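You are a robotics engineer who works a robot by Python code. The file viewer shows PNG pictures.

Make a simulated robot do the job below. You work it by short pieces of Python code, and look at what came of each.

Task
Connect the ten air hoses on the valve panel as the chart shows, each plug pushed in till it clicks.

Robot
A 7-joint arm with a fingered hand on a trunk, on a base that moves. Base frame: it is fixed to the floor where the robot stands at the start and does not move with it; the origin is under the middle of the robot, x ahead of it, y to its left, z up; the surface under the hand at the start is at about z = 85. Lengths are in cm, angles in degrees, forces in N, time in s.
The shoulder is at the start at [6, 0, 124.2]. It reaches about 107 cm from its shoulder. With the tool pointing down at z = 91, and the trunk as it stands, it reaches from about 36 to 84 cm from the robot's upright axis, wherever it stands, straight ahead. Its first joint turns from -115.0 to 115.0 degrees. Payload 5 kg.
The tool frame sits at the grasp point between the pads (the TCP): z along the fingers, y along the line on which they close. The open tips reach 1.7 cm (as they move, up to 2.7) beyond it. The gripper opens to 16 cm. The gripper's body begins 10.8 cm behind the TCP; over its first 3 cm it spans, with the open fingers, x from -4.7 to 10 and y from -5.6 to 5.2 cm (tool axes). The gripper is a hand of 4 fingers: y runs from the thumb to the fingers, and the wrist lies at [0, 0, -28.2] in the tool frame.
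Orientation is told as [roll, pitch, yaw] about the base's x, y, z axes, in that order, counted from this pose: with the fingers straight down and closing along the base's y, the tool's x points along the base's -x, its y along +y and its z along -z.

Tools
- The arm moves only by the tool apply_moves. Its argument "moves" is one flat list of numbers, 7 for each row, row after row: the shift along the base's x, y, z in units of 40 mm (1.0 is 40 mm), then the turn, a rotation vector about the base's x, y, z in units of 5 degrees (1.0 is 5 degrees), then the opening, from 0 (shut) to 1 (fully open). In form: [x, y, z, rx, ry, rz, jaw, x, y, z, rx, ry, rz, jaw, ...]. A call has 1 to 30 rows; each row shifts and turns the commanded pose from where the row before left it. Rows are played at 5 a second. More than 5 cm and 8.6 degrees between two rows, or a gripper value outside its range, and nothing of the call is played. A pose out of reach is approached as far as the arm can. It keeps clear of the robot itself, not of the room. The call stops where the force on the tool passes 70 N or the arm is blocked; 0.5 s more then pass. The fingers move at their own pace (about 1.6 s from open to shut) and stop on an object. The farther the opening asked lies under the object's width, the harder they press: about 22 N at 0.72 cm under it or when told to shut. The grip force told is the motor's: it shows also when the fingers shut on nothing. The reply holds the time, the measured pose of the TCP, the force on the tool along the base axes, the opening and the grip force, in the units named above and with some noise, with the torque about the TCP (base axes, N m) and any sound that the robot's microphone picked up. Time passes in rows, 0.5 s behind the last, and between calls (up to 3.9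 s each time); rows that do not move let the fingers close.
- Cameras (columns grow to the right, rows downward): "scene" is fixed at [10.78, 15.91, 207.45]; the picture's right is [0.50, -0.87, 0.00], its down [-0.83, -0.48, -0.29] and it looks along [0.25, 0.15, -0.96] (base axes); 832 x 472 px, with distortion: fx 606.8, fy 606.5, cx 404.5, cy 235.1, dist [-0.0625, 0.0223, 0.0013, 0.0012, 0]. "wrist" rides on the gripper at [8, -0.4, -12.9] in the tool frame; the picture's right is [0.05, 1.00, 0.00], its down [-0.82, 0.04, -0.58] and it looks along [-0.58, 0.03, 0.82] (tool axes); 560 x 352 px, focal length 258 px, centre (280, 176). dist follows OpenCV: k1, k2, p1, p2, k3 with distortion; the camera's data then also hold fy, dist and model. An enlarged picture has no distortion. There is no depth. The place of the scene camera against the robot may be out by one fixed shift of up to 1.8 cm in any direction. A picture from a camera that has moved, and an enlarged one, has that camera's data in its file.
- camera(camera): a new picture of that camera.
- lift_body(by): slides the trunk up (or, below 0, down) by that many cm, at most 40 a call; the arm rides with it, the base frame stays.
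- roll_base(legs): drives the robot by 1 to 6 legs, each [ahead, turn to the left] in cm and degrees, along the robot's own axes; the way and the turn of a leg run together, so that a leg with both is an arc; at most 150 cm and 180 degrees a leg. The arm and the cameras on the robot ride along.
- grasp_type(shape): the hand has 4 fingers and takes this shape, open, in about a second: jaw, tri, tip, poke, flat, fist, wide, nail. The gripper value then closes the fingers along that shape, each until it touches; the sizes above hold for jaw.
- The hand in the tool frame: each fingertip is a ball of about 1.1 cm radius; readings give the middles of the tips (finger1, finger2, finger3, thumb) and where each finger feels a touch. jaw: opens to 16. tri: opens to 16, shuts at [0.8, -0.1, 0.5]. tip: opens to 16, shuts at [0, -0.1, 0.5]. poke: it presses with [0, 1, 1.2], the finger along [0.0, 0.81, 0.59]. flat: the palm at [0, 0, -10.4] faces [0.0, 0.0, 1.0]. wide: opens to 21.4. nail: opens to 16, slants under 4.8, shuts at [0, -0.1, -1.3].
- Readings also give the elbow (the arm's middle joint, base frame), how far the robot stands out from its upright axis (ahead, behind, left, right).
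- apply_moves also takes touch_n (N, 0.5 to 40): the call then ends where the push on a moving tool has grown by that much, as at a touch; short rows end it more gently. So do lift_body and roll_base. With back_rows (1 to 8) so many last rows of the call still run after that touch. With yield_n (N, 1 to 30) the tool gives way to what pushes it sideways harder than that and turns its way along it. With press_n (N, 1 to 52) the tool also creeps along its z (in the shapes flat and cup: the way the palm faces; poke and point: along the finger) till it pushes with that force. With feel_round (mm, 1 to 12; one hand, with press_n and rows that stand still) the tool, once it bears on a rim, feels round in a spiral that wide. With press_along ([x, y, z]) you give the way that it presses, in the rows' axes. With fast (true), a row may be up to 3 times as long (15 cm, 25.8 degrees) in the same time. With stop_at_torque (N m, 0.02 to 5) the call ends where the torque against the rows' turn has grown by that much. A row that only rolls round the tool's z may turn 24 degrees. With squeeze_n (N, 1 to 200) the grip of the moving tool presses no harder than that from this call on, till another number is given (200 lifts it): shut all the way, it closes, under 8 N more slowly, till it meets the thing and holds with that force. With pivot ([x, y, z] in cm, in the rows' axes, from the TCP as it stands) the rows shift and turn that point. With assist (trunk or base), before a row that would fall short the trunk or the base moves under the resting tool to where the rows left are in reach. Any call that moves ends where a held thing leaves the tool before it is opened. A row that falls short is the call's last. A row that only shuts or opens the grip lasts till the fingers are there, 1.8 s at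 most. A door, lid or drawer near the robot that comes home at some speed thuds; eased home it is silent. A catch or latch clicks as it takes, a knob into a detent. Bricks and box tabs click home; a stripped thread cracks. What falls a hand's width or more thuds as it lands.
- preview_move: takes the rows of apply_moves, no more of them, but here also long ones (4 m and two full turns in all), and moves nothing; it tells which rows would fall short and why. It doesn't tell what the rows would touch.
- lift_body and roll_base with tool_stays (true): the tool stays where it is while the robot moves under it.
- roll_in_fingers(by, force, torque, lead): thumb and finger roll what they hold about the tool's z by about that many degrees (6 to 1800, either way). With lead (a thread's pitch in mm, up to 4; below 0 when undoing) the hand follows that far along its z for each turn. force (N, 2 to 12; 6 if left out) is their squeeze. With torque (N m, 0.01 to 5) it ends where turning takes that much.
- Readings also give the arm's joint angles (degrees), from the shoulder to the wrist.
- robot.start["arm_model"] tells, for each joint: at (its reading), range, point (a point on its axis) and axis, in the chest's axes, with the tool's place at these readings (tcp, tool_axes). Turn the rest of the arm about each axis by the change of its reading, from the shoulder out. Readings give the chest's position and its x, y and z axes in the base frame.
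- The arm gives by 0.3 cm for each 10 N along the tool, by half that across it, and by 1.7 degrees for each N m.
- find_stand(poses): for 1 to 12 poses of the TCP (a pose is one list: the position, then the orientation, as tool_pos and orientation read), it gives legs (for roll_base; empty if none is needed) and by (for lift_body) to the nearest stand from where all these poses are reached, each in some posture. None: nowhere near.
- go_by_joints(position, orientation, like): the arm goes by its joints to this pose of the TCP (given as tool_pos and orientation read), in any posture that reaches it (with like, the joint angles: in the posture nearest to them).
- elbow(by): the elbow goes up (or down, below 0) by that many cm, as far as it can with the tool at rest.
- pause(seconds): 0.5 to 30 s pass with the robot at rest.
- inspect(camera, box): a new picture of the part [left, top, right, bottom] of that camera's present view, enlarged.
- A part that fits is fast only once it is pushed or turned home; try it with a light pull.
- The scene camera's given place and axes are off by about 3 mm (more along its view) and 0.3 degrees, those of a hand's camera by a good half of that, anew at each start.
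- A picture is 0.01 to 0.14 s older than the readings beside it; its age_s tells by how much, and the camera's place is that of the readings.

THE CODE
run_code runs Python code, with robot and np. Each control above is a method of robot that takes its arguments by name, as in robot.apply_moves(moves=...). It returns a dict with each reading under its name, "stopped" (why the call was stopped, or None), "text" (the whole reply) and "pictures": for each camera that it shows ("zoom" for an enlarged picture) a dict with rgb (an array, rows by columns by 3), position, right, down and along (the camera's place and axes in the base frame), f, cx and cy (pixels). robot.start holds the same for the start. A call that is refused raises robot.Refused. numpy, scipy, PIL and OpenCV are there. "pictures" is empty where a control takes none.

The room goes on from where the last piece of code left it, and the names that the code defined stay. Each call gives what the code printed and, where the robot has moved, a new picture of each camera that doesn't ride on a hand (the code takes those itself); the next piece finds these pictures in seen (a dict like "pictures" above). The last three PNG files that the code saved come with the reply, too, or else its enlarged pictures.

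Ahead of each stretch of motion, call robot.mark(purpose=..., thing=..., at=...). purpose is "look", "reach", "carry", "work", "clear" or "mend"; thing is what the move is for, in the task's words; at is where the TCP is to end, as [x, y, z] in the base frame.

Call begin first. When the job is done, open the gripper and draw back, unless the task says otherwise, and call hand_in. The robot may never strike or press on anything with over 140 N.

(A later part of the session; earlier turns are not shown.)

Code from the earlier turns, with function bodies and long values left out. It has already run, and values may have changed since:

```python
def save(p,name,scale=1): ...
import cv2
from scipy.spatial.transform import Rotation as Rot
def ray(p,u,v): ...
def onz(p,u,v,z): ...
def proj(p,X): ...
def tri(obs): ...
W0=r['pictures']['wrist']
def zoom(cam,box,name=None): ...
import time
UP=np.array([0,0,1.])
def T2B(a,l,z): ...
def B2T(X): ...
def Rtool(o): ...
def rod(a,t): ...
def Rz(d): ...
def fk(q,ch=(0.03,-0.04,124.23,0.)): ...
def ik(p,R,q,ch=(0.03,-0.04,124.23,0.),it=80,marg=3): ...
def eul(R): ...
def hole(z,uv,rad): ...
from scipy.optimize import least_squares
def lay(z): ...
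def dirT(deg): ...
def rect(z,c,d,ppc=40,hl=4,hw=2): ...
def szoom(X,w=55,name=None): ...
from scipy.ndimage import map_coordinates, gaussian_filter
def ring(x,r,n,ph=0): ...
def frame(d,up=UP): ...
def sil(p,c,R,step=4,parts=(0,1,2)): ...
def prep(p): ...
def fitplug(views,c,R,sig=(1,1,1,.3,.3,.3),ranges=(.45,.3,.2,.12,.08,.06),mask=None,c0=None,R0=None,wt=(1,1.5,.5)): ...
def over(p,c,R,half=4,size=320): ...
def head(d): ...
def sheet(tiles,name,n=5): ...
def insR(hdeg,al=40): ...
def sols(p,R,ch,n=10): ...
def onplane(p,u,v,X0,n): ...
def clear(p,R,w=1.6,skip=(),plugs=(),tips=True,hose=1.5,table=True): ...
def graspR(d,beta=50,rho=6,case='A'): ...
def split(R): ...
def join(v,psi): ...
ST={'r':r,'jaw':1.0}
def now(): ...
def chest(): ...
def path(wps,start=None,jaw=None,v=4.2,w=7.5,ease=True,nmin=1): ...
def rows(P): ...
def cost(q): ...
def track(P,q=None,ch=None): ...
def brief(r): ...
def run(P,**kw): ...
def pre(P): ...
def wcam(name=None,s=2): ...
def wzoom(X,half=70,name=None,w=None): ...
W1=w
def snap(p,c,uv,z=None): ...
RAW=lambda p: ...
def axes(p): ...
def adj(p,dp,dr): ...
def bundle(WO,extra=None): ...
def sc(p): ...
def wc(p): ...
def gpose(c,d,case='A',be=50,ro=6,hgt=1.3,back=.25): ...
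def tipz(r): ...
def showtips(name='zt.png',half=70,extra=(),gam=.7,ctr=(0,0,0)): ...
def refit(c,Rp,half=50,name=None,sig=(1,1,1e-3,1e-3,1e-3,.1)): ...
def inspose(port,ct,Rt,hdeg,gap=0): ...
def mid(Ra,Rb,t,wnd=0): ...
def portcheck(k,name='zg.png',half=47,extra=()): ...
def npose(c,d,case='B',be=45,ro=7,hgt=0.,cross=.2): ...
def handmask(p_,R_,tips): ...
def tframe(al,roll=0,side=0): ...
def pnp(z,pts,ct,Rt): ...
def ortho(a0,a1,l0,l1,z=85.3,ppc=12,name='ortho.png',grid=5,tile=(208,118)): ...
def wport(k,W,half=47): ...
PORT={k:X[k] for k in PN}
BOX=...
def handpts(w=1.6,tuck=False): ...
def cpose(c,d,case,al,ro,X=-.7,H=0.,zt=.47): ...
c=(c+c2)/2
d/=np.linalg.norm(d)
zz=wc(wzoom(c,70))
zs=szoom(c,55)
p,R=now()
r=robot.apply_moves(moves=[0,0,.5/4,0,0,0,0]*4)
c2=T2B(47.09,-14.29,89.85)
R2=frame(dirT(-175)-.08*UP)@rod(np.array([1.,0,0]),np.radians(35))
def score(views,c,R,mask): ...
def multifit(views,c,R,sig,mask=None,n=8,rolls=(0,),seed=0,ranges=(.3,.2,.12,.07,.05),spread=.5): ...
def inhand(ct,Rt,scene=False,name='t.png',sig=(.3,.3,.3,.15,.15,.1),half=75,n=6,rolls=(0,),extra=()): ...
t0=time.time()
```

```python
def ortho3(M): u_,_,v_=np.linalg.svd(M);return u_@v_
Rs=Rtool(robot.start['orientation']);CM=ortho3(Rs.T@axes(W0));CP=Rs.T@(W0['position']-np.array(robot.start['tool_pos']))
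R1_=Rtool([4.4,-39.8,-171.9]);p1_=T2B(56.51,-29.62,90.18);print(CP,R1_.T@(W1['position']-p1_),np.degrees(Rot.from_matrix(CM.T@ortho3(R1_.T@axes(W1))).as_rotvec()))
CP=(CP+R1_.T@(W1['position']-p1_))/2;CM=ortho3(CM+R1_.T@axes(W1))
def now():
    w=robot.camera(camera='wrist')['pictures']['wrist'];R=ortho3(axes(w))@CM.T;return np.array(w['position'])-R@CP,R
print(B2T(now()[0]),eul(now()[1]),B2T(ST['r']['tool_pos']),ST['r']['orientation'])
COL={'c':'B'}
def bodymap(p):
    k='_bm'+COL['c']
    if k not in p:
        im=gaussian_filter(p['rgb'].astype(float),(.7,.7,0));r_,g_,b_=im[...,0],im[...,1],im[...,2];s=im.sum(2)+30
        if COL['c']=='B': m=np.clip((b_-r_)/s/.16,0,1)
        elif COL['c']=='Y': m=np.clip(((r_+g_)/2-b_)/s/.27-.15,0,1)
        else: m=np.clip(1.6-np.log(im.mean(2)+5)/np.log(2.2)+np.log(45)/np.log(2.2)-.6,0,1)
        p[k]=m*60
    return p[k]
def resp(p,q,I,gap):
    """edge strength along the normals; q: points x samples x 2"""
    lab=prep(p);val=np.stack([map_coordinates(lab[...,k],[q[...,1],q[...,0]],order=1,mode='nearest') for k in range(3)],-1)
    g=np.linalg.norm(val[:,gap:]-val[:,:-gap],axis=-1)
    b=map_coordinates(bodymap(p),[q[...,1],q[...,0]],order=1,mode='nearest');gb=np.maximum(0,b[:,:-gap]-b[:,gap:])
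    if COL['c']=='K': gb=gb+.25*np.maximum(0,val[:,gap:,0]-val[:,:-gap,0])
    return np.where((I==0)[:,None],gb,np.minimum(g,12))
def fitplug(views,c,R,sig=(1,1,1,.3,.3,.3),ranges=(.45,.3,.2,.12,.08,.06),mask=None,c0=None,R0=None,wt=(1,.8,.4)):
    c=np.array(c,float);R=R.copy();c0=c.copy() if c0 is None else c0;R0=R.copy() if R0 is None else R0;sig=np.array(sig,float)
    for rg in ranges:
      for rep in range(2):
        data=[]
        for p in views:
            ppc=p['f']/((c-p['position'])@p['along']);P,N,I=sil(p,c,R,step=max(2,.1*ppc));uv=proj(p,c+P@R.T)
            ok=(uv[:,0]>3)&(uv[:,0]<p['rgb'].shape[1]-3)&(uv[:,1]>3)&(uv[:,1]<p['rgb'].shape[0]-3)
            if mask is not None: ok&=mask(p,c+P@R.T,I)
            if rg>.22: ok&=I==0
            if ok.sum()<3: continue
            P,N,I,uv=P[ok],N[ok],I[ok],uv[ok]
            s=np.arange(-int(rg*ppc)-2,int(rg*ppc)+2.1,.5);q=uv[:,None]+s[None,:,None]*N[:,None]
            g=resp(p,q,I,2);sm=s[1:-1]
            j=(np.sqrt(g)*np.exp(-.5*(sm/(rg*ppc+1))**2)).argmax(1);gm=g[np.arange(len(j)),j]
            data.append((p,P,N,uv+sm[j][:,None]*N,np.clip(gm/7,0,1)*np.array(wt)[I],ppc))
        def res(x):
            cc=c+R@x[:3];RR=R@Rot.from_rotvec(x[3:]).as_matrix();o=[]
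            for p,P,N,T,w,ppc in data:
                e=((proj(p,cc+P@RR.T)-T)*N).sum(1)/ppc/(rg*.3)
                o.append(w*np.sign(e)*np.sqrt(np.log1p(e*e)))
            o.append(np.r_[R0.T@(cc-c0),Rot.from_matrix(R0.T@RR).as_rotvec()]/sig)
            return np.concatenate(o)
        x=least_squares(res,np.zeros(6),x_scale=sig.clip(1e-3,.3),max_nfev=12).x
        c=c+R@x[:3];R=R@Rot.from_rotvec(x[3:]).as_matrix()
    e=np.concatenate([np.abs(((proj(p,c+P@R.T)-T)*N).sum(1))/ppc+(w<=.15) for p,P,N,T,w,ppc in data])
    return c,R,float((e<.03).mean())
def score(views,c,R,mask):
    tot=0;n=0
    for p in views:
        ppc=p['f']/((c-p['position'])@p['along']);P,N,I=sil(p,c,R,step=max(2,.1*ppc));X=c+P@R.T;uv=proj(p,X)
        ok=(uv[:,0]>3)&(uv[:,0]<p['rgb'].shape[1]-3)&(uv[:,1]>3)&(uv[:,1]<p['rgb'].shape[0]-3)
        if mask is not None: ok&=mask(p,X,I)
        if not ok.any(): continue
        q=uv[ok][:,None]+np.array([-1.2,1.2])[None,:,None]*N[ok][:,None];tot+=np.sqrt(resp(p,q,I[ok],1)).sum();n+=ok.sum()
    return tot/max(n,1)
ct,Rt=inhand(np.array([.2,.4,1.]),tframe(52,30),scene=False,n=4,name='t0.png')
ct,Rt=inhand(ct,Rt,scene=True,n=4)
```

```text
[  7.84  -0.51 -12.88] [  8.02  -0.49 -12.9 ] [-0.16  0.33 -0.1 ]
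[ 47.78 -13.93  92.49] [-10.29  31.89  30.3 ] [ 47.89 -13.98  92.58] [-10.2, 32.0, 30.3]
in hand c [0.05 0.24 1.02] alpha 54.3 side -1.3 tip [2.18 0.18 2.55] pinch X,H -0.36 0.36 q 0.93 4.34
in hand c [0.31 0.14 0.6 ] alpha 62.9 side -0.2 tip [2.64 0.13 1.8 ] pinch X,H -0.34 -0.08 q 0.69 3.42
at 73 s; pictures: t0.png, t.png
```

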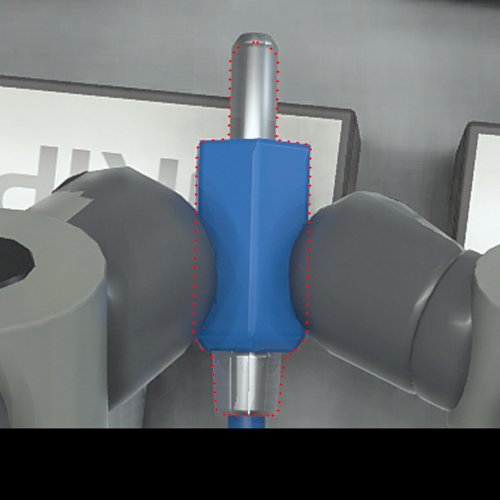

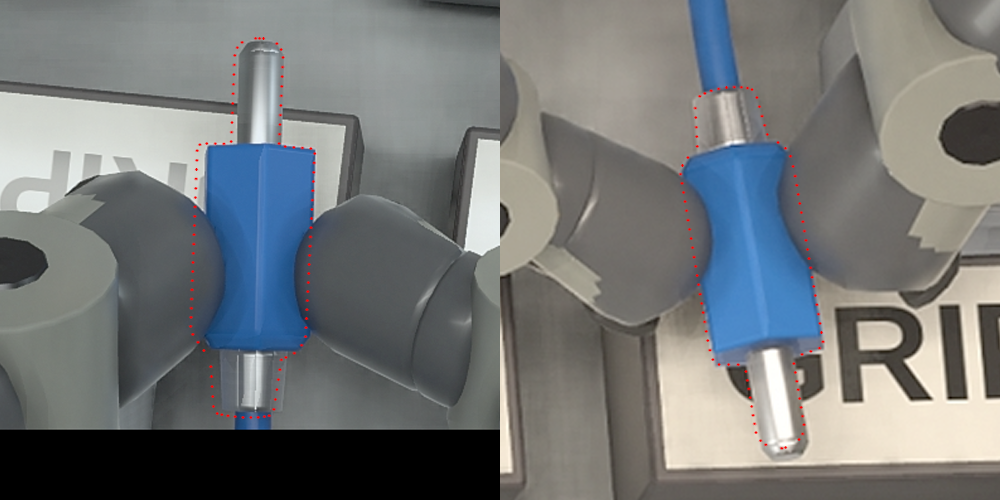

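```python
BOX=[(a0,a1,l0,l1,89.08 if z==88.6 else z) for a0,a1,l0,l1,z in BOX]
ct,Rt=inhand(np.array([.05,.24,1.02]),tframe(55,30,-1),scene=False,n=4,name='t0.png')
p,R=now()
for hd in range(-150,31,15):
    pi,Ri=inspose('GRb',ct,Rt,hd,-1.3);P=path([(p+3*UP,R,0),(pi+5*UP,Ri,0)]);Q,e,mg=track(P)
    print(hd,len(P),round(e,1),mg.min().round(),Q[-1].round(),clear(pi,Ri,1.0,skip=['GRb'])[:3])
```

```text
in hand c [0.05 0.24 1.04] alpha 53.9 side -1.3 tip [2.16 0.19 2.59] pinch X,H -0.37 0.37 q 0.91 4.32
-150 15 0.0 13.0 [  76.   74.   64.  133.  -58.    9. -134.] [(-0.4, '4b', [3, 12, -1]), (-0.0, 'box1', [3, 9, -1]), (0.3, 'box16', [3, 10, 0])]
-135 16 0.0 10.0 [  76.   84.   71.  123.  -55.   36. -162.] [(-0.6, 'box1', [3, 10, 0]), (0.2, 'box5', [3, 8, -5]), (0.5, '4b', [3, 12, -1])]
-120 17 0.2 1.0 [  74.  113.   90.  113.  -90.   81. -171.] [(-1.1, 'box5', [3, 9, -3]), (0.1, 'box2', [3, 9, -1]), (1.1, 'box22', [1, -2, 2])]
-105 18 6.8 1.0 [  71.  117.   96.  107.  -98.   94. -171.] [(-1.2, 'box5', [3, 9, -2]), (-0.7, 'box2', [3, 10, 0]), (1.2, 'box22', [1, -2, 2])]
-90 20 11.5 1.0 [  66.  120.  101.  105. -107.  104. -171.] [(-1.2, 'box5', [3, 9, -1]), (-0.7, 'box2', [3, 10, 0]), (1.2, 'box22', [1, -2, 2])]
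-75 21 17.3 1.0 [  60.  114.  101.  111. -109.  104. -171.] [(-0.6, 'box2', [3, 10, 0]), (0.2, 'box5', [3, 10, 0]), (1.1, 'box22', [1, -2, 2])]
-60 22 23.1 1.0 [  62.   94.   81.  100.  -74.   86. -171.] [(1.0, 'box22', [1, -2, 2]), (1.2, 'box21', [3, 10, 0]), (1.3, 'box23', [1, -2, 2])]
-45 24 29.5 1.0 [  61.   94.   80.   95.  -73.   91. -171.] [(1.0, 'box22', [1, -2, 2]), (1.3, 'box23', [1, -2, 2]), (1.6, 'box21', [1, 2, 2])]
-30 25 33.8 1.0 [  58.   93.   80.   94.  -72.   94. -171.] [(1.0, 'box22', [1, -2, 2]), (1.5, 'box23', [0, -2, 0]), (1.8, 'box21', [1, 2, 2])]
-15 26 35.0 1.0 [  54.   99.   96.   99. -105.  107. -171.] [(1.0, 'box22', [1, -2, 2]), (1.6, 'box23', [0, -2, 0]), (2.0, 'box21', [1, 2, 2])]
0 28 48.5 1.0 [  67.   71.   84.  103.  -83.   77. -171.] [(1.0, 'box22', [1, -2, 2]), (1.8, 'box23', [0, -2, 0]), (2.2, 'box21', [1, -2, 2])]
15 26 0.0 44.0 [-31.  65. -12.  68. -51. 120.  28.] [(1.0, 'box22', [1, -2, 2]), (1.8, 'box21', [1, -2, 2]), (1.9, 'box23', [0, 2, 1])]
30 24 0.0 51.0 [-35.  61. -11.  76. -53. 109.  30.] [(1.0, 'box22', [1, -2, 2]), (1.4, 'box21', [1, -2, 2]), (1.8, 'box23', [0, 2, 1])]
at 73 s; pictures: t0.png
```

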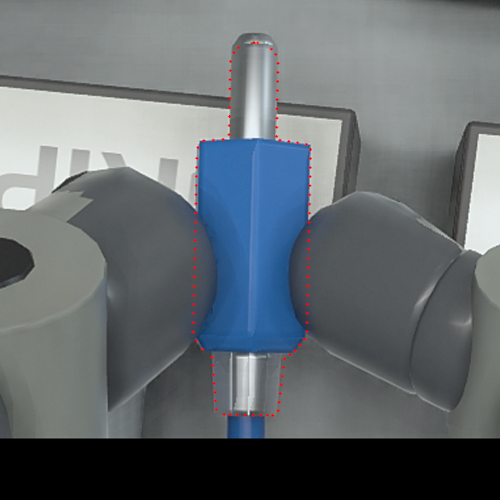

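```python
for hd in range(45,196,15):
    pi,Ri=inspose('GRb',ct,Rt,hd,-1.3);P=path([(p+3*UP,R,0),(pi+5*UP,Ri,0)]);Q,e,mg=track(P)
    print(hd,len(P),round(e,1),mg.min().round(),Q[-1].round(),clear(pi,Ri,1.0,skip=['GRb'])[:3],pre(P)[:60])
```

```text
45 23 0.0 51.0 [-38.  57.  -8.  86. -58.  98.  33.] [(0.9, 'box24', [3, 9, -2]), (1.0, 'box22', [1, -2, 2]), (1.1, 'GRk', [3, 8, -4])] every row is in reach
60 22 0.0 50.0 [-40.  52.  -5.  96. -65.  87.  38.] [(-0.3, 'box24', [3, 10, 0]), (-0.2, 'GRk', [3, 9, -2]), (1.1, 'box25', [3, 9, -1])] every row is in reach
75 20 0.0 40.0 [-43.  48.  -4. 107. -73.  76.  43.] [(-1.0, 'GRk', [3, 10, 0]), (-0.7, 'box24', [3, 10, 0]), (0.2, 'box25', [3, 10, 0])] every row is in reach
90 19 0.0 29.0 [-46.  44.  -5. 118. -83.  66.  51.] [(-0.7, 'box24', [3, 10, 0]), (0.2, 'GRk', [3, 10, 0]), (0.8, 'box25', [3, 10, 0])] every row is in reach
105 18 0.0 18.0 [-50.  40.  -8. 129. -98.  58.  62.] [(1.1, 'box22', [1, -2, 2]), (1.1, 'box21', [1, -2, 2]), (1.4, 'box24', [3, 10, 0])] every row is in reach
120 17 0.0 9.0 [ -55.   39.  -15.  138. -121.   51.   77.] [(0.6, 'box19', [3, 12, -1]), (1.0, 'box22', [1, -2, 2]), (1.1, 'LIk', [3, 12, -2])] every row is in reach
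135 16 0.1 1.0 [ -38.   37.   -3.  146. -150.   63.   78.] [(0.6, 'box19', [3, 12, -1]), (0.6, 'box18', [3, 12, -1]), (0.9, 'LIk', [3, 12, -1])] every row is in reach
150 15 2.9 1.0 [ -17.   36.   11.  146. -163.   66.   64.] [(0.1, 'box17', [3, 9, -1]), (0.5, 'LIb', [3, 11, -3]), (0.5, 'box18', [3, 10, 0])] would fall short: row 12, 13, 14 (row 12: joint 4 at its end
165 15 4.2 1.0 [  66.   76.   70.  146. -163.   58.  -16.] [(-0.5, 'box17', [3, 10, 0]), (-0.4, 'LIb', [3, 12, -1]), (0.6, 'box16', [3, 9, -2])] would fall short: row 12, 13, 14 (row 12: joint 4 at its end
180 15 1.5 1.0 [ -0.  37.  -6. 146. -22. -68. -67.] [(-0.7, 'box16', [3, 10, 0]), (-0.2, 'box17', [3, 10, 0]), (1.0, 'box22', [1, -2, 2])] would fall short: row 13 (row 13: joint 4 at its end (1 is a
195 15 0.0 5.0 [ 41.  42.  28. 142. -45. -44. -90.] [(-0.7, 'box16', [3, 10, 0]), (0.7, 'box1', [3, 12, -1]), (1.0, 'box22', [1, -2, 2])] every row is in reach
at 73 s; pictures: scene
```

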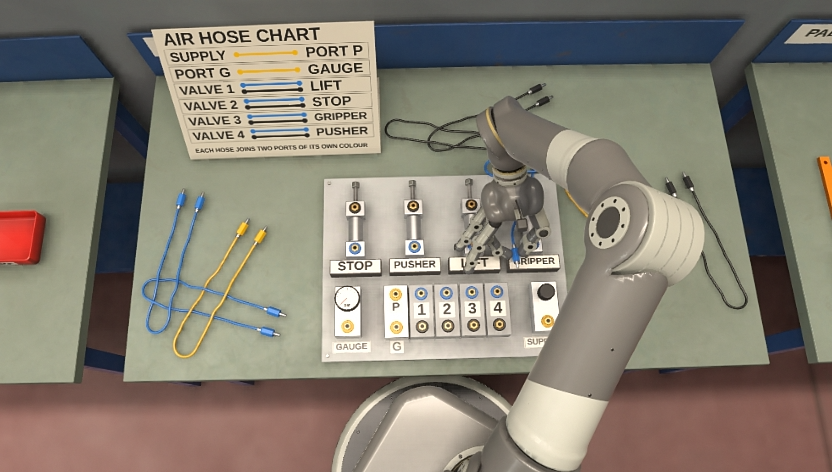

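```python
p,R=now();pi,Ri=inspose('GRb',ct,Rt,108,0.8)
P=path([(p+2.5*UP,mid(R,Ri,.1),0),((p+pi)/2*[1,1,0]+97*UP,mid(R,Ri,.55),0),(pi+1.5*UP,mid(R,Ri,.98),0),(pi,Ri,0)],v=2.2,w=7)
print(len(P),pre(P),sorted([clear(a,b,1.0,skip=['GRb'])[0] for a,b,j in P[2:]])[:3])
robot.mark(purpose='carry',thing='blue hose plug to GRIPPER port',at=pi.tolist())
r=run(P);print(r['fingertips'],list(r['pictures']));w=wcam('w.png')
ct,Rt=inhand(ct,Rt,scene=True,n=1);print(B2T(now()[0]),eul(now()[1]))
```

```text
18 every row is in reach [(-0.3, 'LIb', [-3, 10, 0]), (-0.1, 'LIb', [-3, 10, 0]), (0.6, 'LIb', [3, 10, 0])]
t 76.9 T [ 49.69 -17.75  94.1 ] o [2.4, -54.0, -43.5] F [-0.2, 0.9, -0.3] M [0.0, -0.01, 0.03] w 1.04 g 6.5 q [ -26   46   17  129 -119   76   61] stop: None
   | touch: [-, [0.04, 0.98, 0.5], -, [-0.03, -0.38, 0.52]]
   | joints allow a turn about the tool's z of: [150.0, -240.0]
[[3.01, 9.44, 0.46], [0.0, 1.83, 0.63], [-3.02, 9.54, 0.52], [-0.04, -1.4, 0.45]] []
in hand c [0.33 0.18 0.8 ] alpha 66.5 side -2.0 tip [2.73 0.08 1.84] pinch X,H -0.43 0.09 q 0.66 3.07
[ 49.8  -17.75  94.05] [  2.02 -54.04 -43.35]
at 79 s; pictures: scene, w.png, t.png
```

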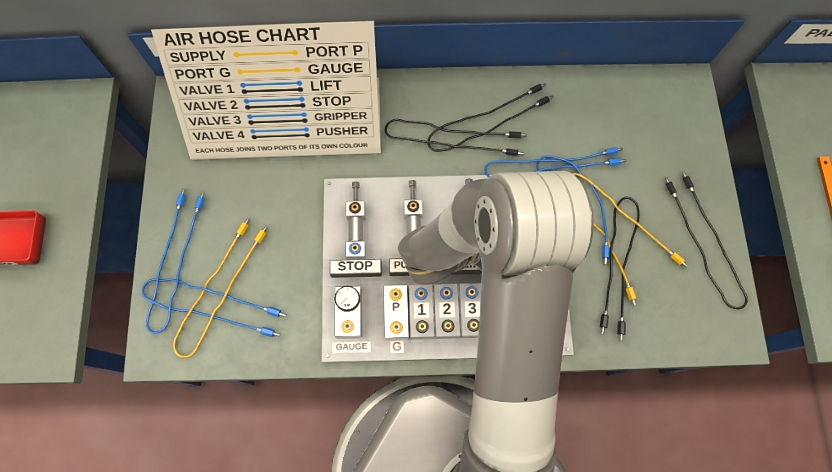

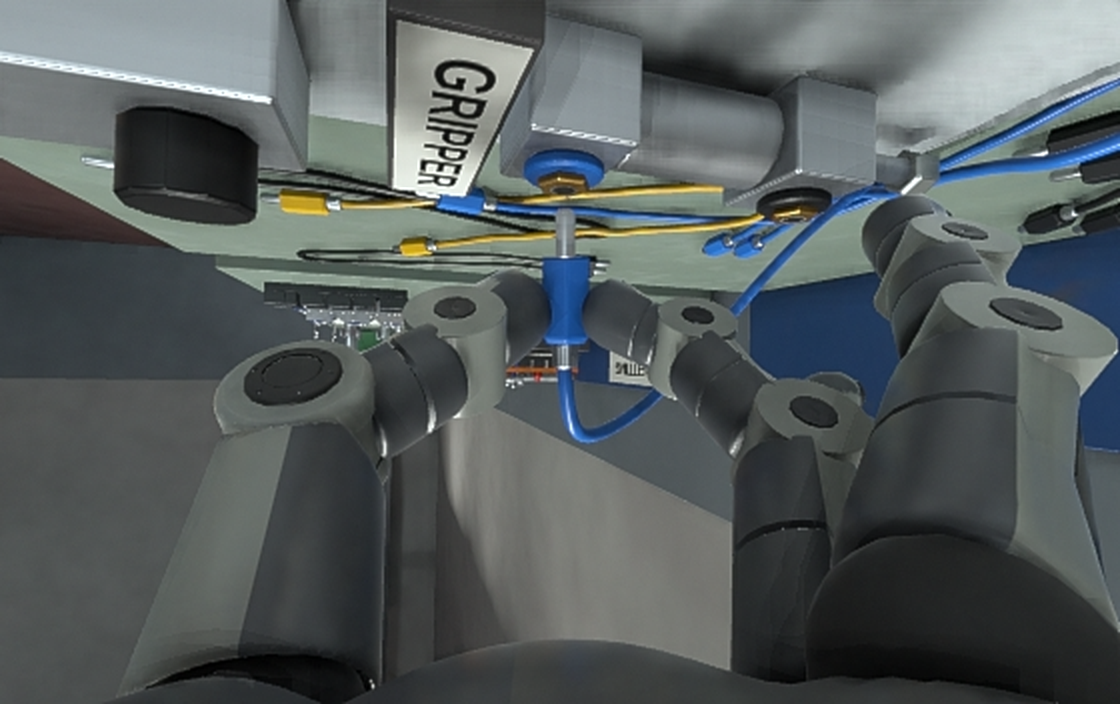

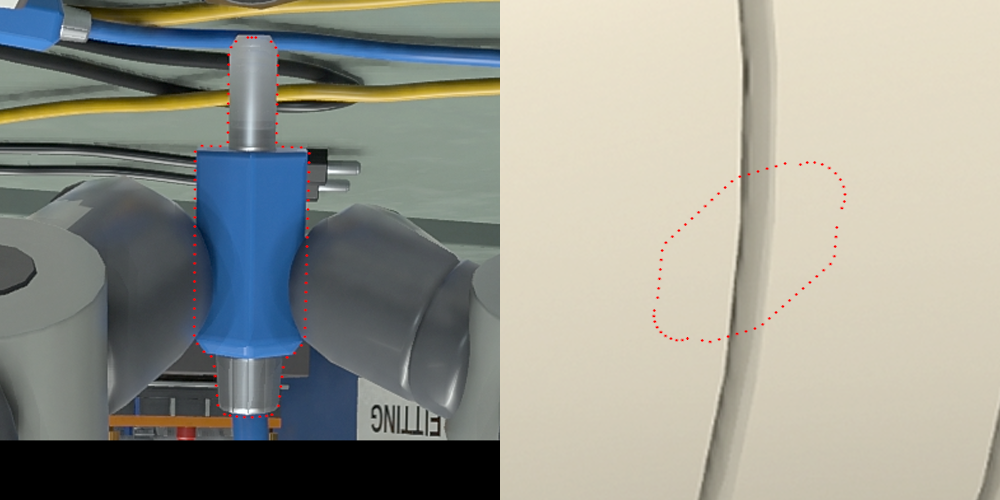

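```python
MOD=[np.r_[ring(1.3,.808,6),ring(-1.08,.808,6),ring(-1.3,.62,6)],
     np.r_[ring(1.3,.3,24),ring(2.57,.3,24),ring(2.7,.2,24)],
     np.r_[ring(-1.3,.46,24),ring(-2.1,.37,24)]]
TIP=2.7
ct,Rt=inhand(ct,tframe(62,30,-1),scene=False,n=4,name='t0.png')
p,R=now();tip=p+R@(ct+TIP*Rt[:,0]);print('tip-port',B2T(tip-PORT['GRb']),'axis',B2T(R@Rt[:,0]))
z=wzoom((tip+PORT['GRb'])/2+.5*UP,47);zc=wc(z);im=cv2.resize(z['rgb'],None,fx=2,fy=2,interpolation=cv2.INTER_CUBIC)
def dots(im,zc,X,col,r=1):
    for q in proj(zc,np.array(X)): cv2.circle(im,tuple(np.round((2*q+.5)*16).astype(int)),16*r,col,-1,cv2.LINE_AA,4)
dots(im,zc,[PORT['GRb']+.4*dirT(t) for t in range(0,360,15)],(255,0,0));dots(im,zc,[PORT['GRb']+.8*dirT(t) for t in range(0,360,60)],(0,255,0),2)
Pm,_,_=sil(zc,p+R@ct,R@Rt,8);dots(im,zc,p+R@ct+Pm@(R@Rt).T,(255,0,0));save(im,'zg.png')
```

```text
in hand c [0.47 0.12 0.66] alpha 54.8 side -0.9 tip [2.61 0.08 2.17] pinch X,H -0.48 -0.19 q 0.74 3.68
tip-port [-0.12  0.24  0.61] axis [ 0.    0.01 -1.  ]
at 80 s; pictures: t0.png, zg.png
```

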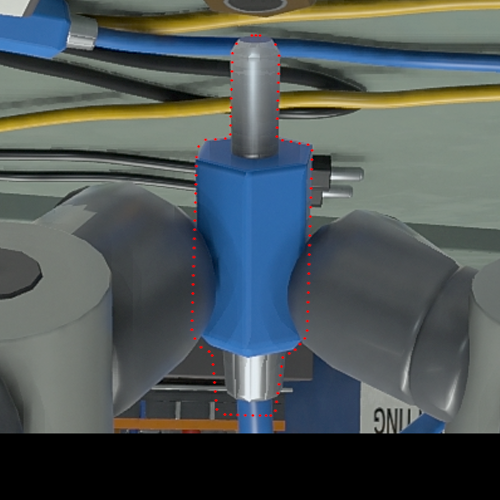

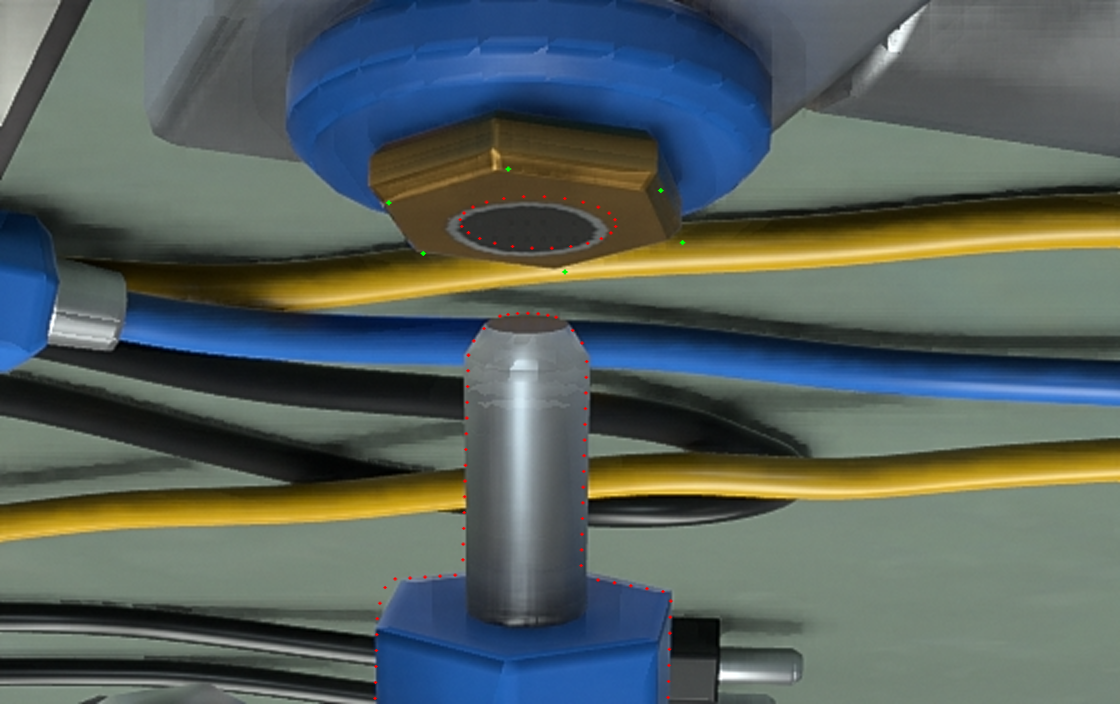

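```python
def fprep(p):
    k='_f'+COL['c']
    if k not in p:
        im=cv2.GaussianBlur(p['rgb'].astype(np.float32),(0,0),.8);r_,g_,b_=im[...,0],im[...,1],im[...,2];s=r_+g_+b_+30
        if COL['c']=='B': m=np.clip((b_-r_)/s/.2-.1,0,1)
        elif COL['c']=='Y': m=np.clip(((r_+g_)/2-b_)/s/.27-.15,0,1)
        else: m=np.clip((5.05-np.log(s/3))/1.0,0,1.4)
        p[k]=np.dstack([m*60,im*.45]).astype(np.float32)
    return p[k]
def fproj(p,X):
    Y=(X-p['position'])@np.c_[p['right'],p['down'],p['along']];return Y[...,:2]/Y[...,2:]*p['f']+[p['cx'],p['cy']]
def fsil(p,c,R,step):
    UV=[fproj(p,c+m@R.T).astype(np.float32) for m in MOD];HV=[cv2.convexHull(u,returnPoints=False,clockwise=False)[:,0] for u in UV];E=[]
    for u,h in zip(UV,HV):
        e=np.roll(u[h],-1,0)-u[h];L=np.linalg.norm(e,axis=1)+1e-9;n=np.c_[e[:,1],-e[:,0]]/L[:,None]
        if ((u[h]-u[h].mean(0))*n).sum()<0: n=-n
        E.append((L,n,(n*u[h]).sum(1)))
    xc=(p['position']-c)@R[:,0];front=[None,xc>1.3,xc<-1.3];P=[];N=[];I=[]
    for i in range(3):
        L,n,_=E[i];cs=np.r_[0,np.cumsum(L)];s=np.arange(step/2,cs[-1],step);j=np.searchsorted(cs,s)-1;t=((s-cs[j])/L[j])[:,None]
        a,b=HV[i][j],np.roll(HV[i],-1)[j];P3=MOD[i][a]*(1-t)+MOD[i][b]*t;u=UV[i][a]*(1-t)+UV[i][b]*t;nn=n[j];ty=np.full(len(s),i);ok=np.ones(len(s),bool)
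        for k in range(3):
            if k==i: continue
            dd=(u@E[k][1].T-E[k][2]).max(1)
            if i==0:
                if front[k]: ok&=dd>2
            elif k==0:
                if front[i]:
                    ins=dd<-1.5;ty[ins]=3;nn=np.where(ins[:,None],-nn,nn);ok&=ins|(dd>2)
                else: ok&=dd>2
            else: ok&=dd>2
        if i==2: ok&=~((P3[:,0]<-2.08)&(np.abs(P3[:,1:]@(R.T@np.cross(R[:,0],c-p['position']))[1:])<.3*np.linalg.norm(np.cross(R[:,0],c-p['position']))))
        P.append(P3[ok]);N.append(nn[ok]);I.append(ty[ok])
    return np.concatenate(P),np.concatenate(N),np.concatenate(I)
def fresp(p,q,I,gap):
    v=cv2.remap(fprep(p),q[...,0].astype(np.float32),q[...,1].astype(np.float32),cv2.INTER_LINEAR,borderMode=cv2.BORDER_REPLICATE);dv=v[:,:-gap]-v[:,gap:]
    return np.where(((I==0)|(I==3))[:,None],np.maximum(0,dv[...,0]),np.minimum(np.linalg.norm(dv[...,1:],axis=-1),10))
def balls(p_,R_,tips):
    H=handpts(1.0);H=H[(H[:,2]<-1.6)&(H[:,2]>-9)];B=np.r_[[[*tips[1],1.2],[*tips[3],1.42]],H];B[:,:3]=p_+B[:,:3]@R_.T;return B
def fvis(p,X,B):
    if B is None: return np.ones(len(X),bool)
    D=X-p['position'];L=np.linalg.norm(D,axis=1);D=D/L[:,None];C=B[:,:3]-p['position'];t=np.minimum(D@C.T,L[:,None])
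    return (((C*C).sum(1)-2*t*(D@C.T)+t*t)>B[:,3]**2).all(1)
def ffit(views,c,R,sig,B=None,ranges=(.35,.25,.15,.1,.07,.05,.05),c0=None,R0=None):
    c=np.array(c,float);c0=c.copy() if c0 is None else c0;R0=R if R0 is None else R0;sig=np.array(sig,float);WT=np.array([1,.8,.4,1.3])
    for rg in ranges:
        Js=[];es=[];ws=[];sc_=[]
        for p in views:
            ppc=p['f']/((c-p['position'])@p['along']);P,N,I=fsil(p,c,R,max(2,.07*ppc));X=c+P@R.T;uv=fproj(p,X);H_,W_=p['rgb'].shape[:2]
            ok=(uv[:,0]>3)&(uv[:,0]<W_-3)&(uv[:,1]>3)&(uv[:,1]<H_-3)&fvis(p,X,B)
            if rg>.22: ok&=(I==0)|(I==3)
            if ok.sum()<3: continue
            P,N,I,uv,X=P[ok],N[ok],I[ok],uv[ok],X[ok];s=np.arange(-int(rg*ppc)-2,int(rg*ppc)+2.1,.5)
            g=fresp(p,uv[:,None]+s[None,:,None]*N[:,None],I,2);sm=s[1:-1];G=np.sqrt(g)*np.exp(-.5*(sm/(rg*ppc+1))**2);j=G.argmax(1);ii=np.arange(len(j))
            w5=np.stack([g[ii,np.clip(j+k,0,len(sm)-1)] for k in range(-2,3)],1)+1e-6;e=(sm[j]+(w5*np.arange(-2,3)*.5).sum(1)/w5.sum(1))/ppc
            dX=[np.broadcast_to(R[:,k],X.shape) for k in range(3)]+[np.cross(R[:,k],X-c) for k in range(3)]
            Js.append(np.stack([((fproj(p,X+1e-3*dx)-uv)*N).sum(1)/ppc/1e-3 for dx in dX],1));es.append(e);ws.append(np.clip(g[ii,j]/7,0,1)*WT[I]);sc_.append(np.sqrt(g[:,np.abs(sm)<1.1].max(1)))
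        if not Js: return c,R,0.,0.
        J,e,w=np.concatenate(Js),np.concatenate(es),np.concatenate(ws);x0=np.r_[R.T@(c-c0),Rot.from_matrix(R0.T@R).as_rotvec()];x=np.zeros(6);s0=rg*.3
        for it in range(4):
            W=w*w/(s0*s0+(e-J@x)**2)*.5;x=np.linalg.solve((J.T*W)@J+np.diag(1/sig**2),(J.T*W)@e-x0/sig**2)
        c=c+R@x[:3];R=R@Rot.from_rotvec(x[3:]).as_matrix()
    return c,R,float(((np.abs(e-J@x)<.025)&(w>.15)).mean()),float(np.concatenate(sc_).mean())
def over(p,c,R,half=4,size=320):
    ppc=p['f']/((c-p['position'])@p['along']);u,v=proj(p,c+.3*R[:,0]);k=size/(2*half*ppc)
    M=np.array([[k,0,size/2-k*u],[0,k,size/2-k*v]]);im=cv2.warpAffine(p['rgb'],M,(size,size),flags=cv2.INTER_CUBIC)
    P,N,I=fsil(p,c,R,max(1,.12*ppc))
    for q in proj(p,c+P@R.T): cv2.circle(im,tuple(np.round((M@np.r_[q,1])*16).astype(int)),12,(255,0,0),-1,cv2.LINE_AA,4)
    return im
def toolof(w): R=ortho3(axes(w))@CM.T;return np.array(w['position'])-R@CP,R
def info(ct,Rt,tips):
    d=Rt[:,0];tp=np.array(tips);m=(tp[1]+tp[3])/2-ct;nn=np.cross(d,[0,1,0]);nn*=-np.sign(nn[2])/np.linalg.norm(nn)
    return 'c %s alpha %.1f side %.1f pinch X %.2f H %.2f'%(ct,np.degrees(np.arctan2(d[0],d[2])),np.degrees(np.arcsin(d[1])),m@d,m@nn)
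def swing(ct,Rt,da,piv):
    Ry=rod(np.array([0,1.,0]),np.radians(da));return piv+Ry@(ct-piv),Ry@Rt
def fhand(v,p,R,ct,Rt,tips,das=(0,),sig=(.2,.2,.25,.15,.25,.06)):
    B=balls(p,R,tips);piv=(np.array(tips[1])+np.array(tips[3]))/2;best=None
    for da in das:
        c1,R1=swing(ct,Rt,da,piv);o=ffit(v,p+R@c1,R@R1,sig,B)
        if best is None or o[3]>best[3]: best=o
    return R.T@(best[0]-p),R.T@best[1],best[2],best[3]
v=ST['views'];t0=time.time();tips=ST['r']['fingertips']
c1,R1,q,s=fhand(v,p,R,np.array([.4,.15,.8]),tframe(65,30,-1),tips,das=(-12,0,12,24));print(time.time()-t0,info(c1,R1,tips),q,s)
c2,R2,q,s=fhand([zc],p,R,c1,R1,tips);print(info(c2,R2,tips),q,s)
sheet([over(v[0],p+R@c1,R@R1,3,500),over(zc,p+R@c2,R@R2,3,500)],'t.png')
```

```text
0.1502835750579834 c [0.33 0.18 0.98] alpha 80.6 side -3.0 pinch X -0.41 H 0.37 0.9206349206349206 3.705336570739746
c [0.28 0.18 1.06] alpha 80.8 side -2.9 pinch X -0.38 H 0.46 0.9883720930232558 3.5591683387756348
at 80 s; pictures: t.png
```

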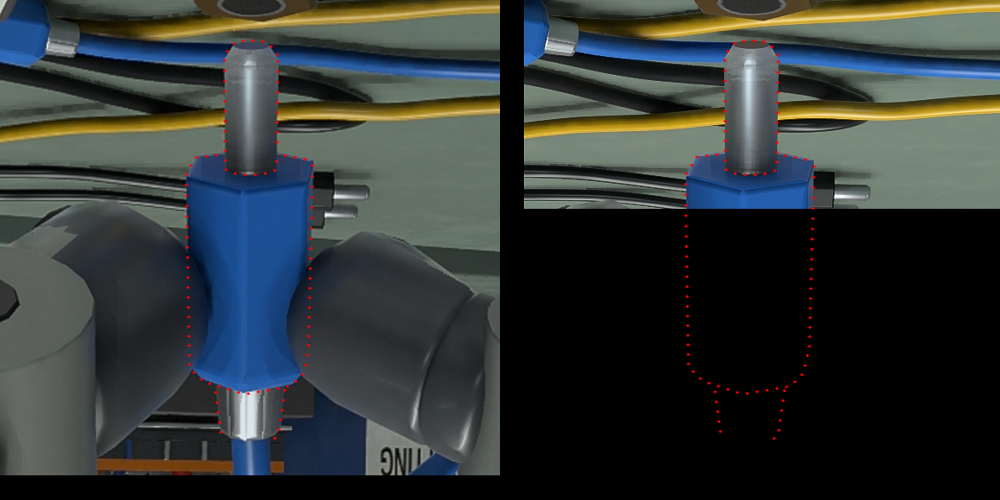

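```python
def wz(X,half,w=None):
    """enlarged wrist picture around X without a further full picture"""
    w=ST['w'] if w is None else w;u,v=proj(w,X);h=half*352/560;u=np.clip(u,half,560-half);v=np.clip(v,h,352-h)
    return robot.inspect(camera='wrist',box=[int(u-half),int(v-h),int(u+half),int(v+h)])['pictures']['zoom']
def wzt(Xt,half):
    w=dict(position=CP,right=CM[:,0],down=CM[:,1],along=CM[:,2],f=257.7,cx=280.,cy=176.);return wz(np.array(Xt),half,w)
def portshift(zc,k):
    im=cv2.GaussianBlur(zc['rgb'].astype(np.float32),(0,0),.8);br=np.clip((im[...,0]-im[...,2])/(im.sum(2)+30)/.12,0,1).astype(np.float32)
    t=np.radians(np.arange(0,360,10));C=np.c_[np.cos(t),np.sin(t),0*t];ppc=zc['f']/((PORT[k]-zc['position'])@zc['along'])
    uo,ui=fproj(zc,PORT[k]+.46*C),fproj(zc,PORT[k]+.35*C);g=np.arange(-.3*ppc,.3*ppc,.7);D=np.stack(np.meshgrid(g,g),-1).reshape(-1,2)
    f=lambda u:cv2.remap(br,(D[:,None,0]+u[None,:,0]).astype(np.float32),(D[:,None,1]+u[None,:,1]).astype(np.float32),cv2.INTER_LINEAR)
    s=(f(uo)-f(ui)).mean(1);b=s>s.max()-.02;dd=D[b].mean(0)/ppc;return dd[0]*zc['right']+dd[1]*zc['down'],float(s.max())
def meas(k=None,das=(0,),half=85,show=None):
    ct,Rt=ST['ct'],ST['Rt'];z=wzt(ct+1.0*Rt[:,0],half);p,R=toolof(z);zc=wc(z);tips=ST['r']['fingertips']
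    ct,Rt,q,s=fhand([zc],p,R,ct,Rt,tips,das);ST.update(ct=ct,Rt=Rt,z=zc,pR=(p,R));tip=p+R@(ct+TIP*Rt[:,0]);ax=R@Rt[:,0];msg=''
    if k:
        sh_,qq=portshift(zc,k);ST['port']=PORT[k]+(sh_ if qq>.45 else 0);msg=' | tip-port %s portshift %s %.2f'%(B2T(tip-ST['port']),B2T(sh_),qq)
    print(info(ct,Rt,tips),'q %.2f'%q,'tilt %.1f'%np.degrees(np.arccos(-ax[2])),msg);return p,R,tip,ax
def show(name='t.png',k=None):
    zc=ST['z'];p,R=ST['pR'];im=cv2.resize(zc['rgb'],None,fx=2,fy=2,interpolation=cv2.INTER_CUBIC);im=(255*(im/255.)**.8).astype(np.uint8)
    Pm,_,_=fsil(zc,p+R@ST['ct'],R@ST['Rt'],6);dots(im,zc,p+R@ST['ct']+Pm@(R@ST['Rt']).T,(255,0,0))
    if k: dots(im,zc,[ST['port']+.4*dirT(t) for t in range(0,360,20)],(0,255,0))
    save(im,name)
def step(D,n=1,jaw=0,rot=(0,0,0),**kw):
    r=robot.apply_moves(moves=[float(x) for x in [*(np.array(D)/4/n),*(np.array(rot)/5/n),jaw]]*n,**kw);ST['r']=r;ST['jaw']=jaw;return r
ST['ct'],ST['Rt']=c2,R2
p,R,tip,ax=meas('GRb',das=(0,10))
robot.mark(purpose='work',thing='blue hose plug into GRIPPER port',at=(p+ST['port']-tip).tolist())
r=step(ST['port']+.2*UP-tip,3);brief(r)
p,R,tip,ax=meas('GRb');show(k='GRb')
```

```text
c [0.31 0.17 1.  ] alpha 80.8 side -2.9 pinch X -0.40 H 0.41 q 0.97 tilt 26.8  | tip-port [-0.34  1.02  0.8 ] portshift [-0.06 -0.02  0.03] 0.83
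t 81.4 T [ 49.87 -18.72  93.47] o [2.1, -53.9, -43.3] F [0.3, -0.3, -0.2] M [-0.02, 0.05, 0.05] w 1.06 g 6.8 q [ -25   46   16  129 -120   76   61] stop: None
   | touch: [-, [-0.13, 0.96, 0.62], -, [0.04, -0.39, 0.75]]
   | joints allow a turn about the tool's z of: [140.0, -240.0]
c [0.29 0.21 1.02] alpha 80.9 side -2.7 pinch X -0.37 H 0.48 q 0.90 tilt 26.8  | tip-port [ 0.08 -0.08  0.2 ] portshift [-0.09 -0.03  0.06] 0.82
at 81 s; pictures: scene, t.png
```

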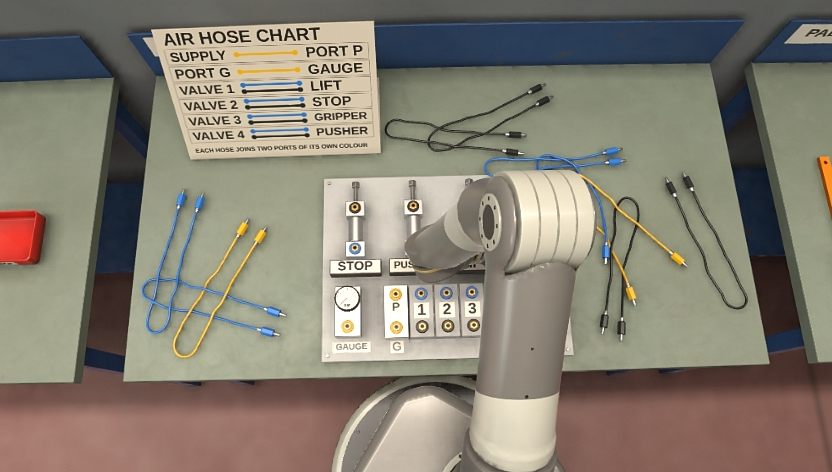

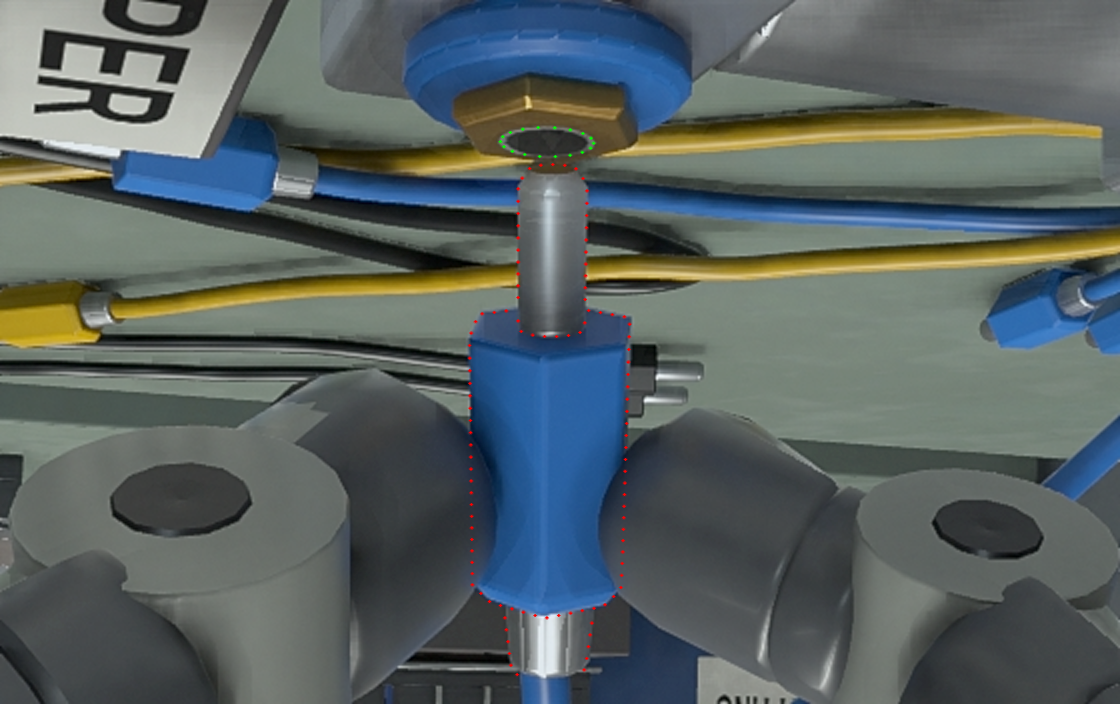

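```python
D=ST['port']-tip;D[2]=-.15
r=step(D);r=step(-.6*UP,6,touch_n=2);brief(r)
p,R,tip,ax=meas('GRb');show(k='GRb')
```

```text
t 83.7 T [ 49.91 -18.57  92.94] o [2.1, -53.9, -43.4] F [-0.8, -0.5, 2.8] M [0.0, 0.02, 0.0] w 1.09 g 9.0 q [ -25   47   16  129 -121   76   62] stop: stopped in row 6: the force on the tool changed by as much as was asked; the commanded pose now lies on the row's line, as far along as the tool got
   | touch: [-, [-0.1, 1.08, 0.6], -, [-0.01, -0.34, 0.62]]
   | joints allow a turn about the tool's z of: [140.0, -240.0]
   | stopped in row 6: the force on the tool changed by as much as was asked; the commanded pose now lies on the row's line, as far along as the tool got
c [0.26 0.24 0.96] alpha 77.7 side -2.9 pinch X -0.36 H 0.41 q 0.87 tilt 23.6  | tip-port [ 0.02 -0.07 -0.37] portshift [0.14 0.05 0.12] 0.61
at 84 s; pictures: scene, t.png
```

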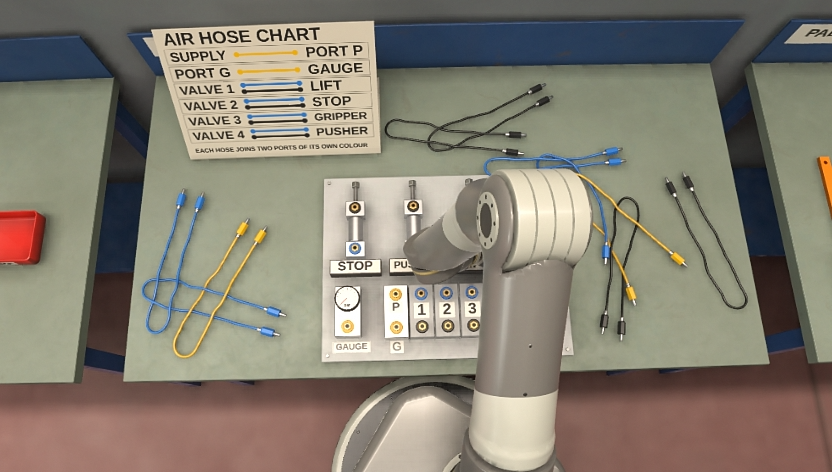

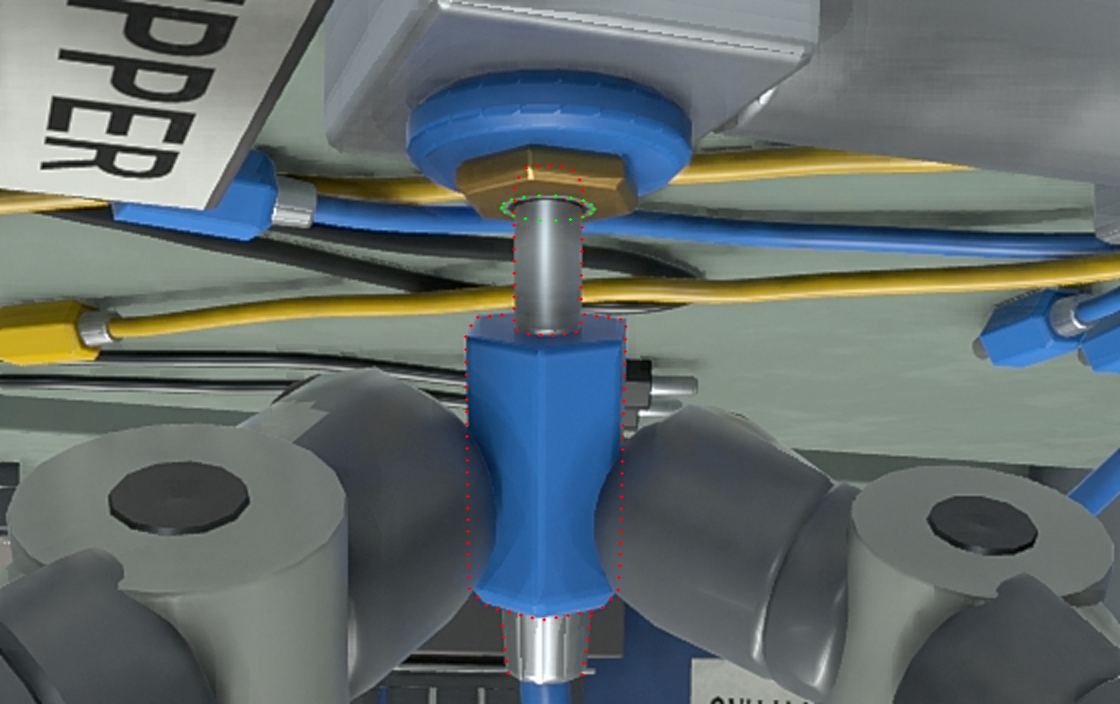

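```python
def upright(p,R):
    """the plug's place in the hand once swung upright"""
    ct,Rt=ST['ct'],ST['Rt'];tips=np.array(ST['r']['fingertips']);piv=(tips[1]+tips[3])/2;dn=R.T@(-UP)
    da=np.degrees(np.arctan2(dn[0],dn[2])-np.arctan2(Rt[0,0],Rt[2,0]));return (*swing(ct,Rt,da,piv),da)
port=PORT['GRb']+T2B(-.05,-.02,.04)
c1,R1,da=upright(p,R);D=port-(p+R@(c1+TIP*R1[:,0]));D[2]=0;print(da,B2T(D))
r=step(D,5);brief(r);ST['ct'],ST['Rt']=c1,R1
p,R,tip,ax=meas('GRb',das=(0,8));print(B2T(tip-port),B2T(ax));show(k='GRb')
```

```text
-23.57041757550528 [-0.58  1.21  0.  ]
t 85.2 T [ 49.32 -17.61  92.8 ] o [2.2, -53.9, -43.4] F [-1.0, -0.8, -0.1] M [-0.01, 0.01, -0.01] w 0.0 g 0.2 q [ -26   47   16  129 -120   77   62] stop: stopped in row 5: the held thing left the tool; the commanded pose is now the measured one
   | joints allow a turn about the tool's z of: [140.0, -240.0]
   | stopped in row 5: the held thing left the tool; the commanded pose is now the measured one
c [0.05 0.14 1.03] alpha 52.2 side -4.8 pinch X -0.35 H 0.40 q 0.29 tilt 4.0  | tip-port [-0.35 -0.25 -0.47] portshift [-0.06 -0.02 -0.09] 0.64
[-0.36 -0.25 -0.6 ] [-0.05 -0.05 -1.  ]
at 85 s; pictures: scene, t.png
```

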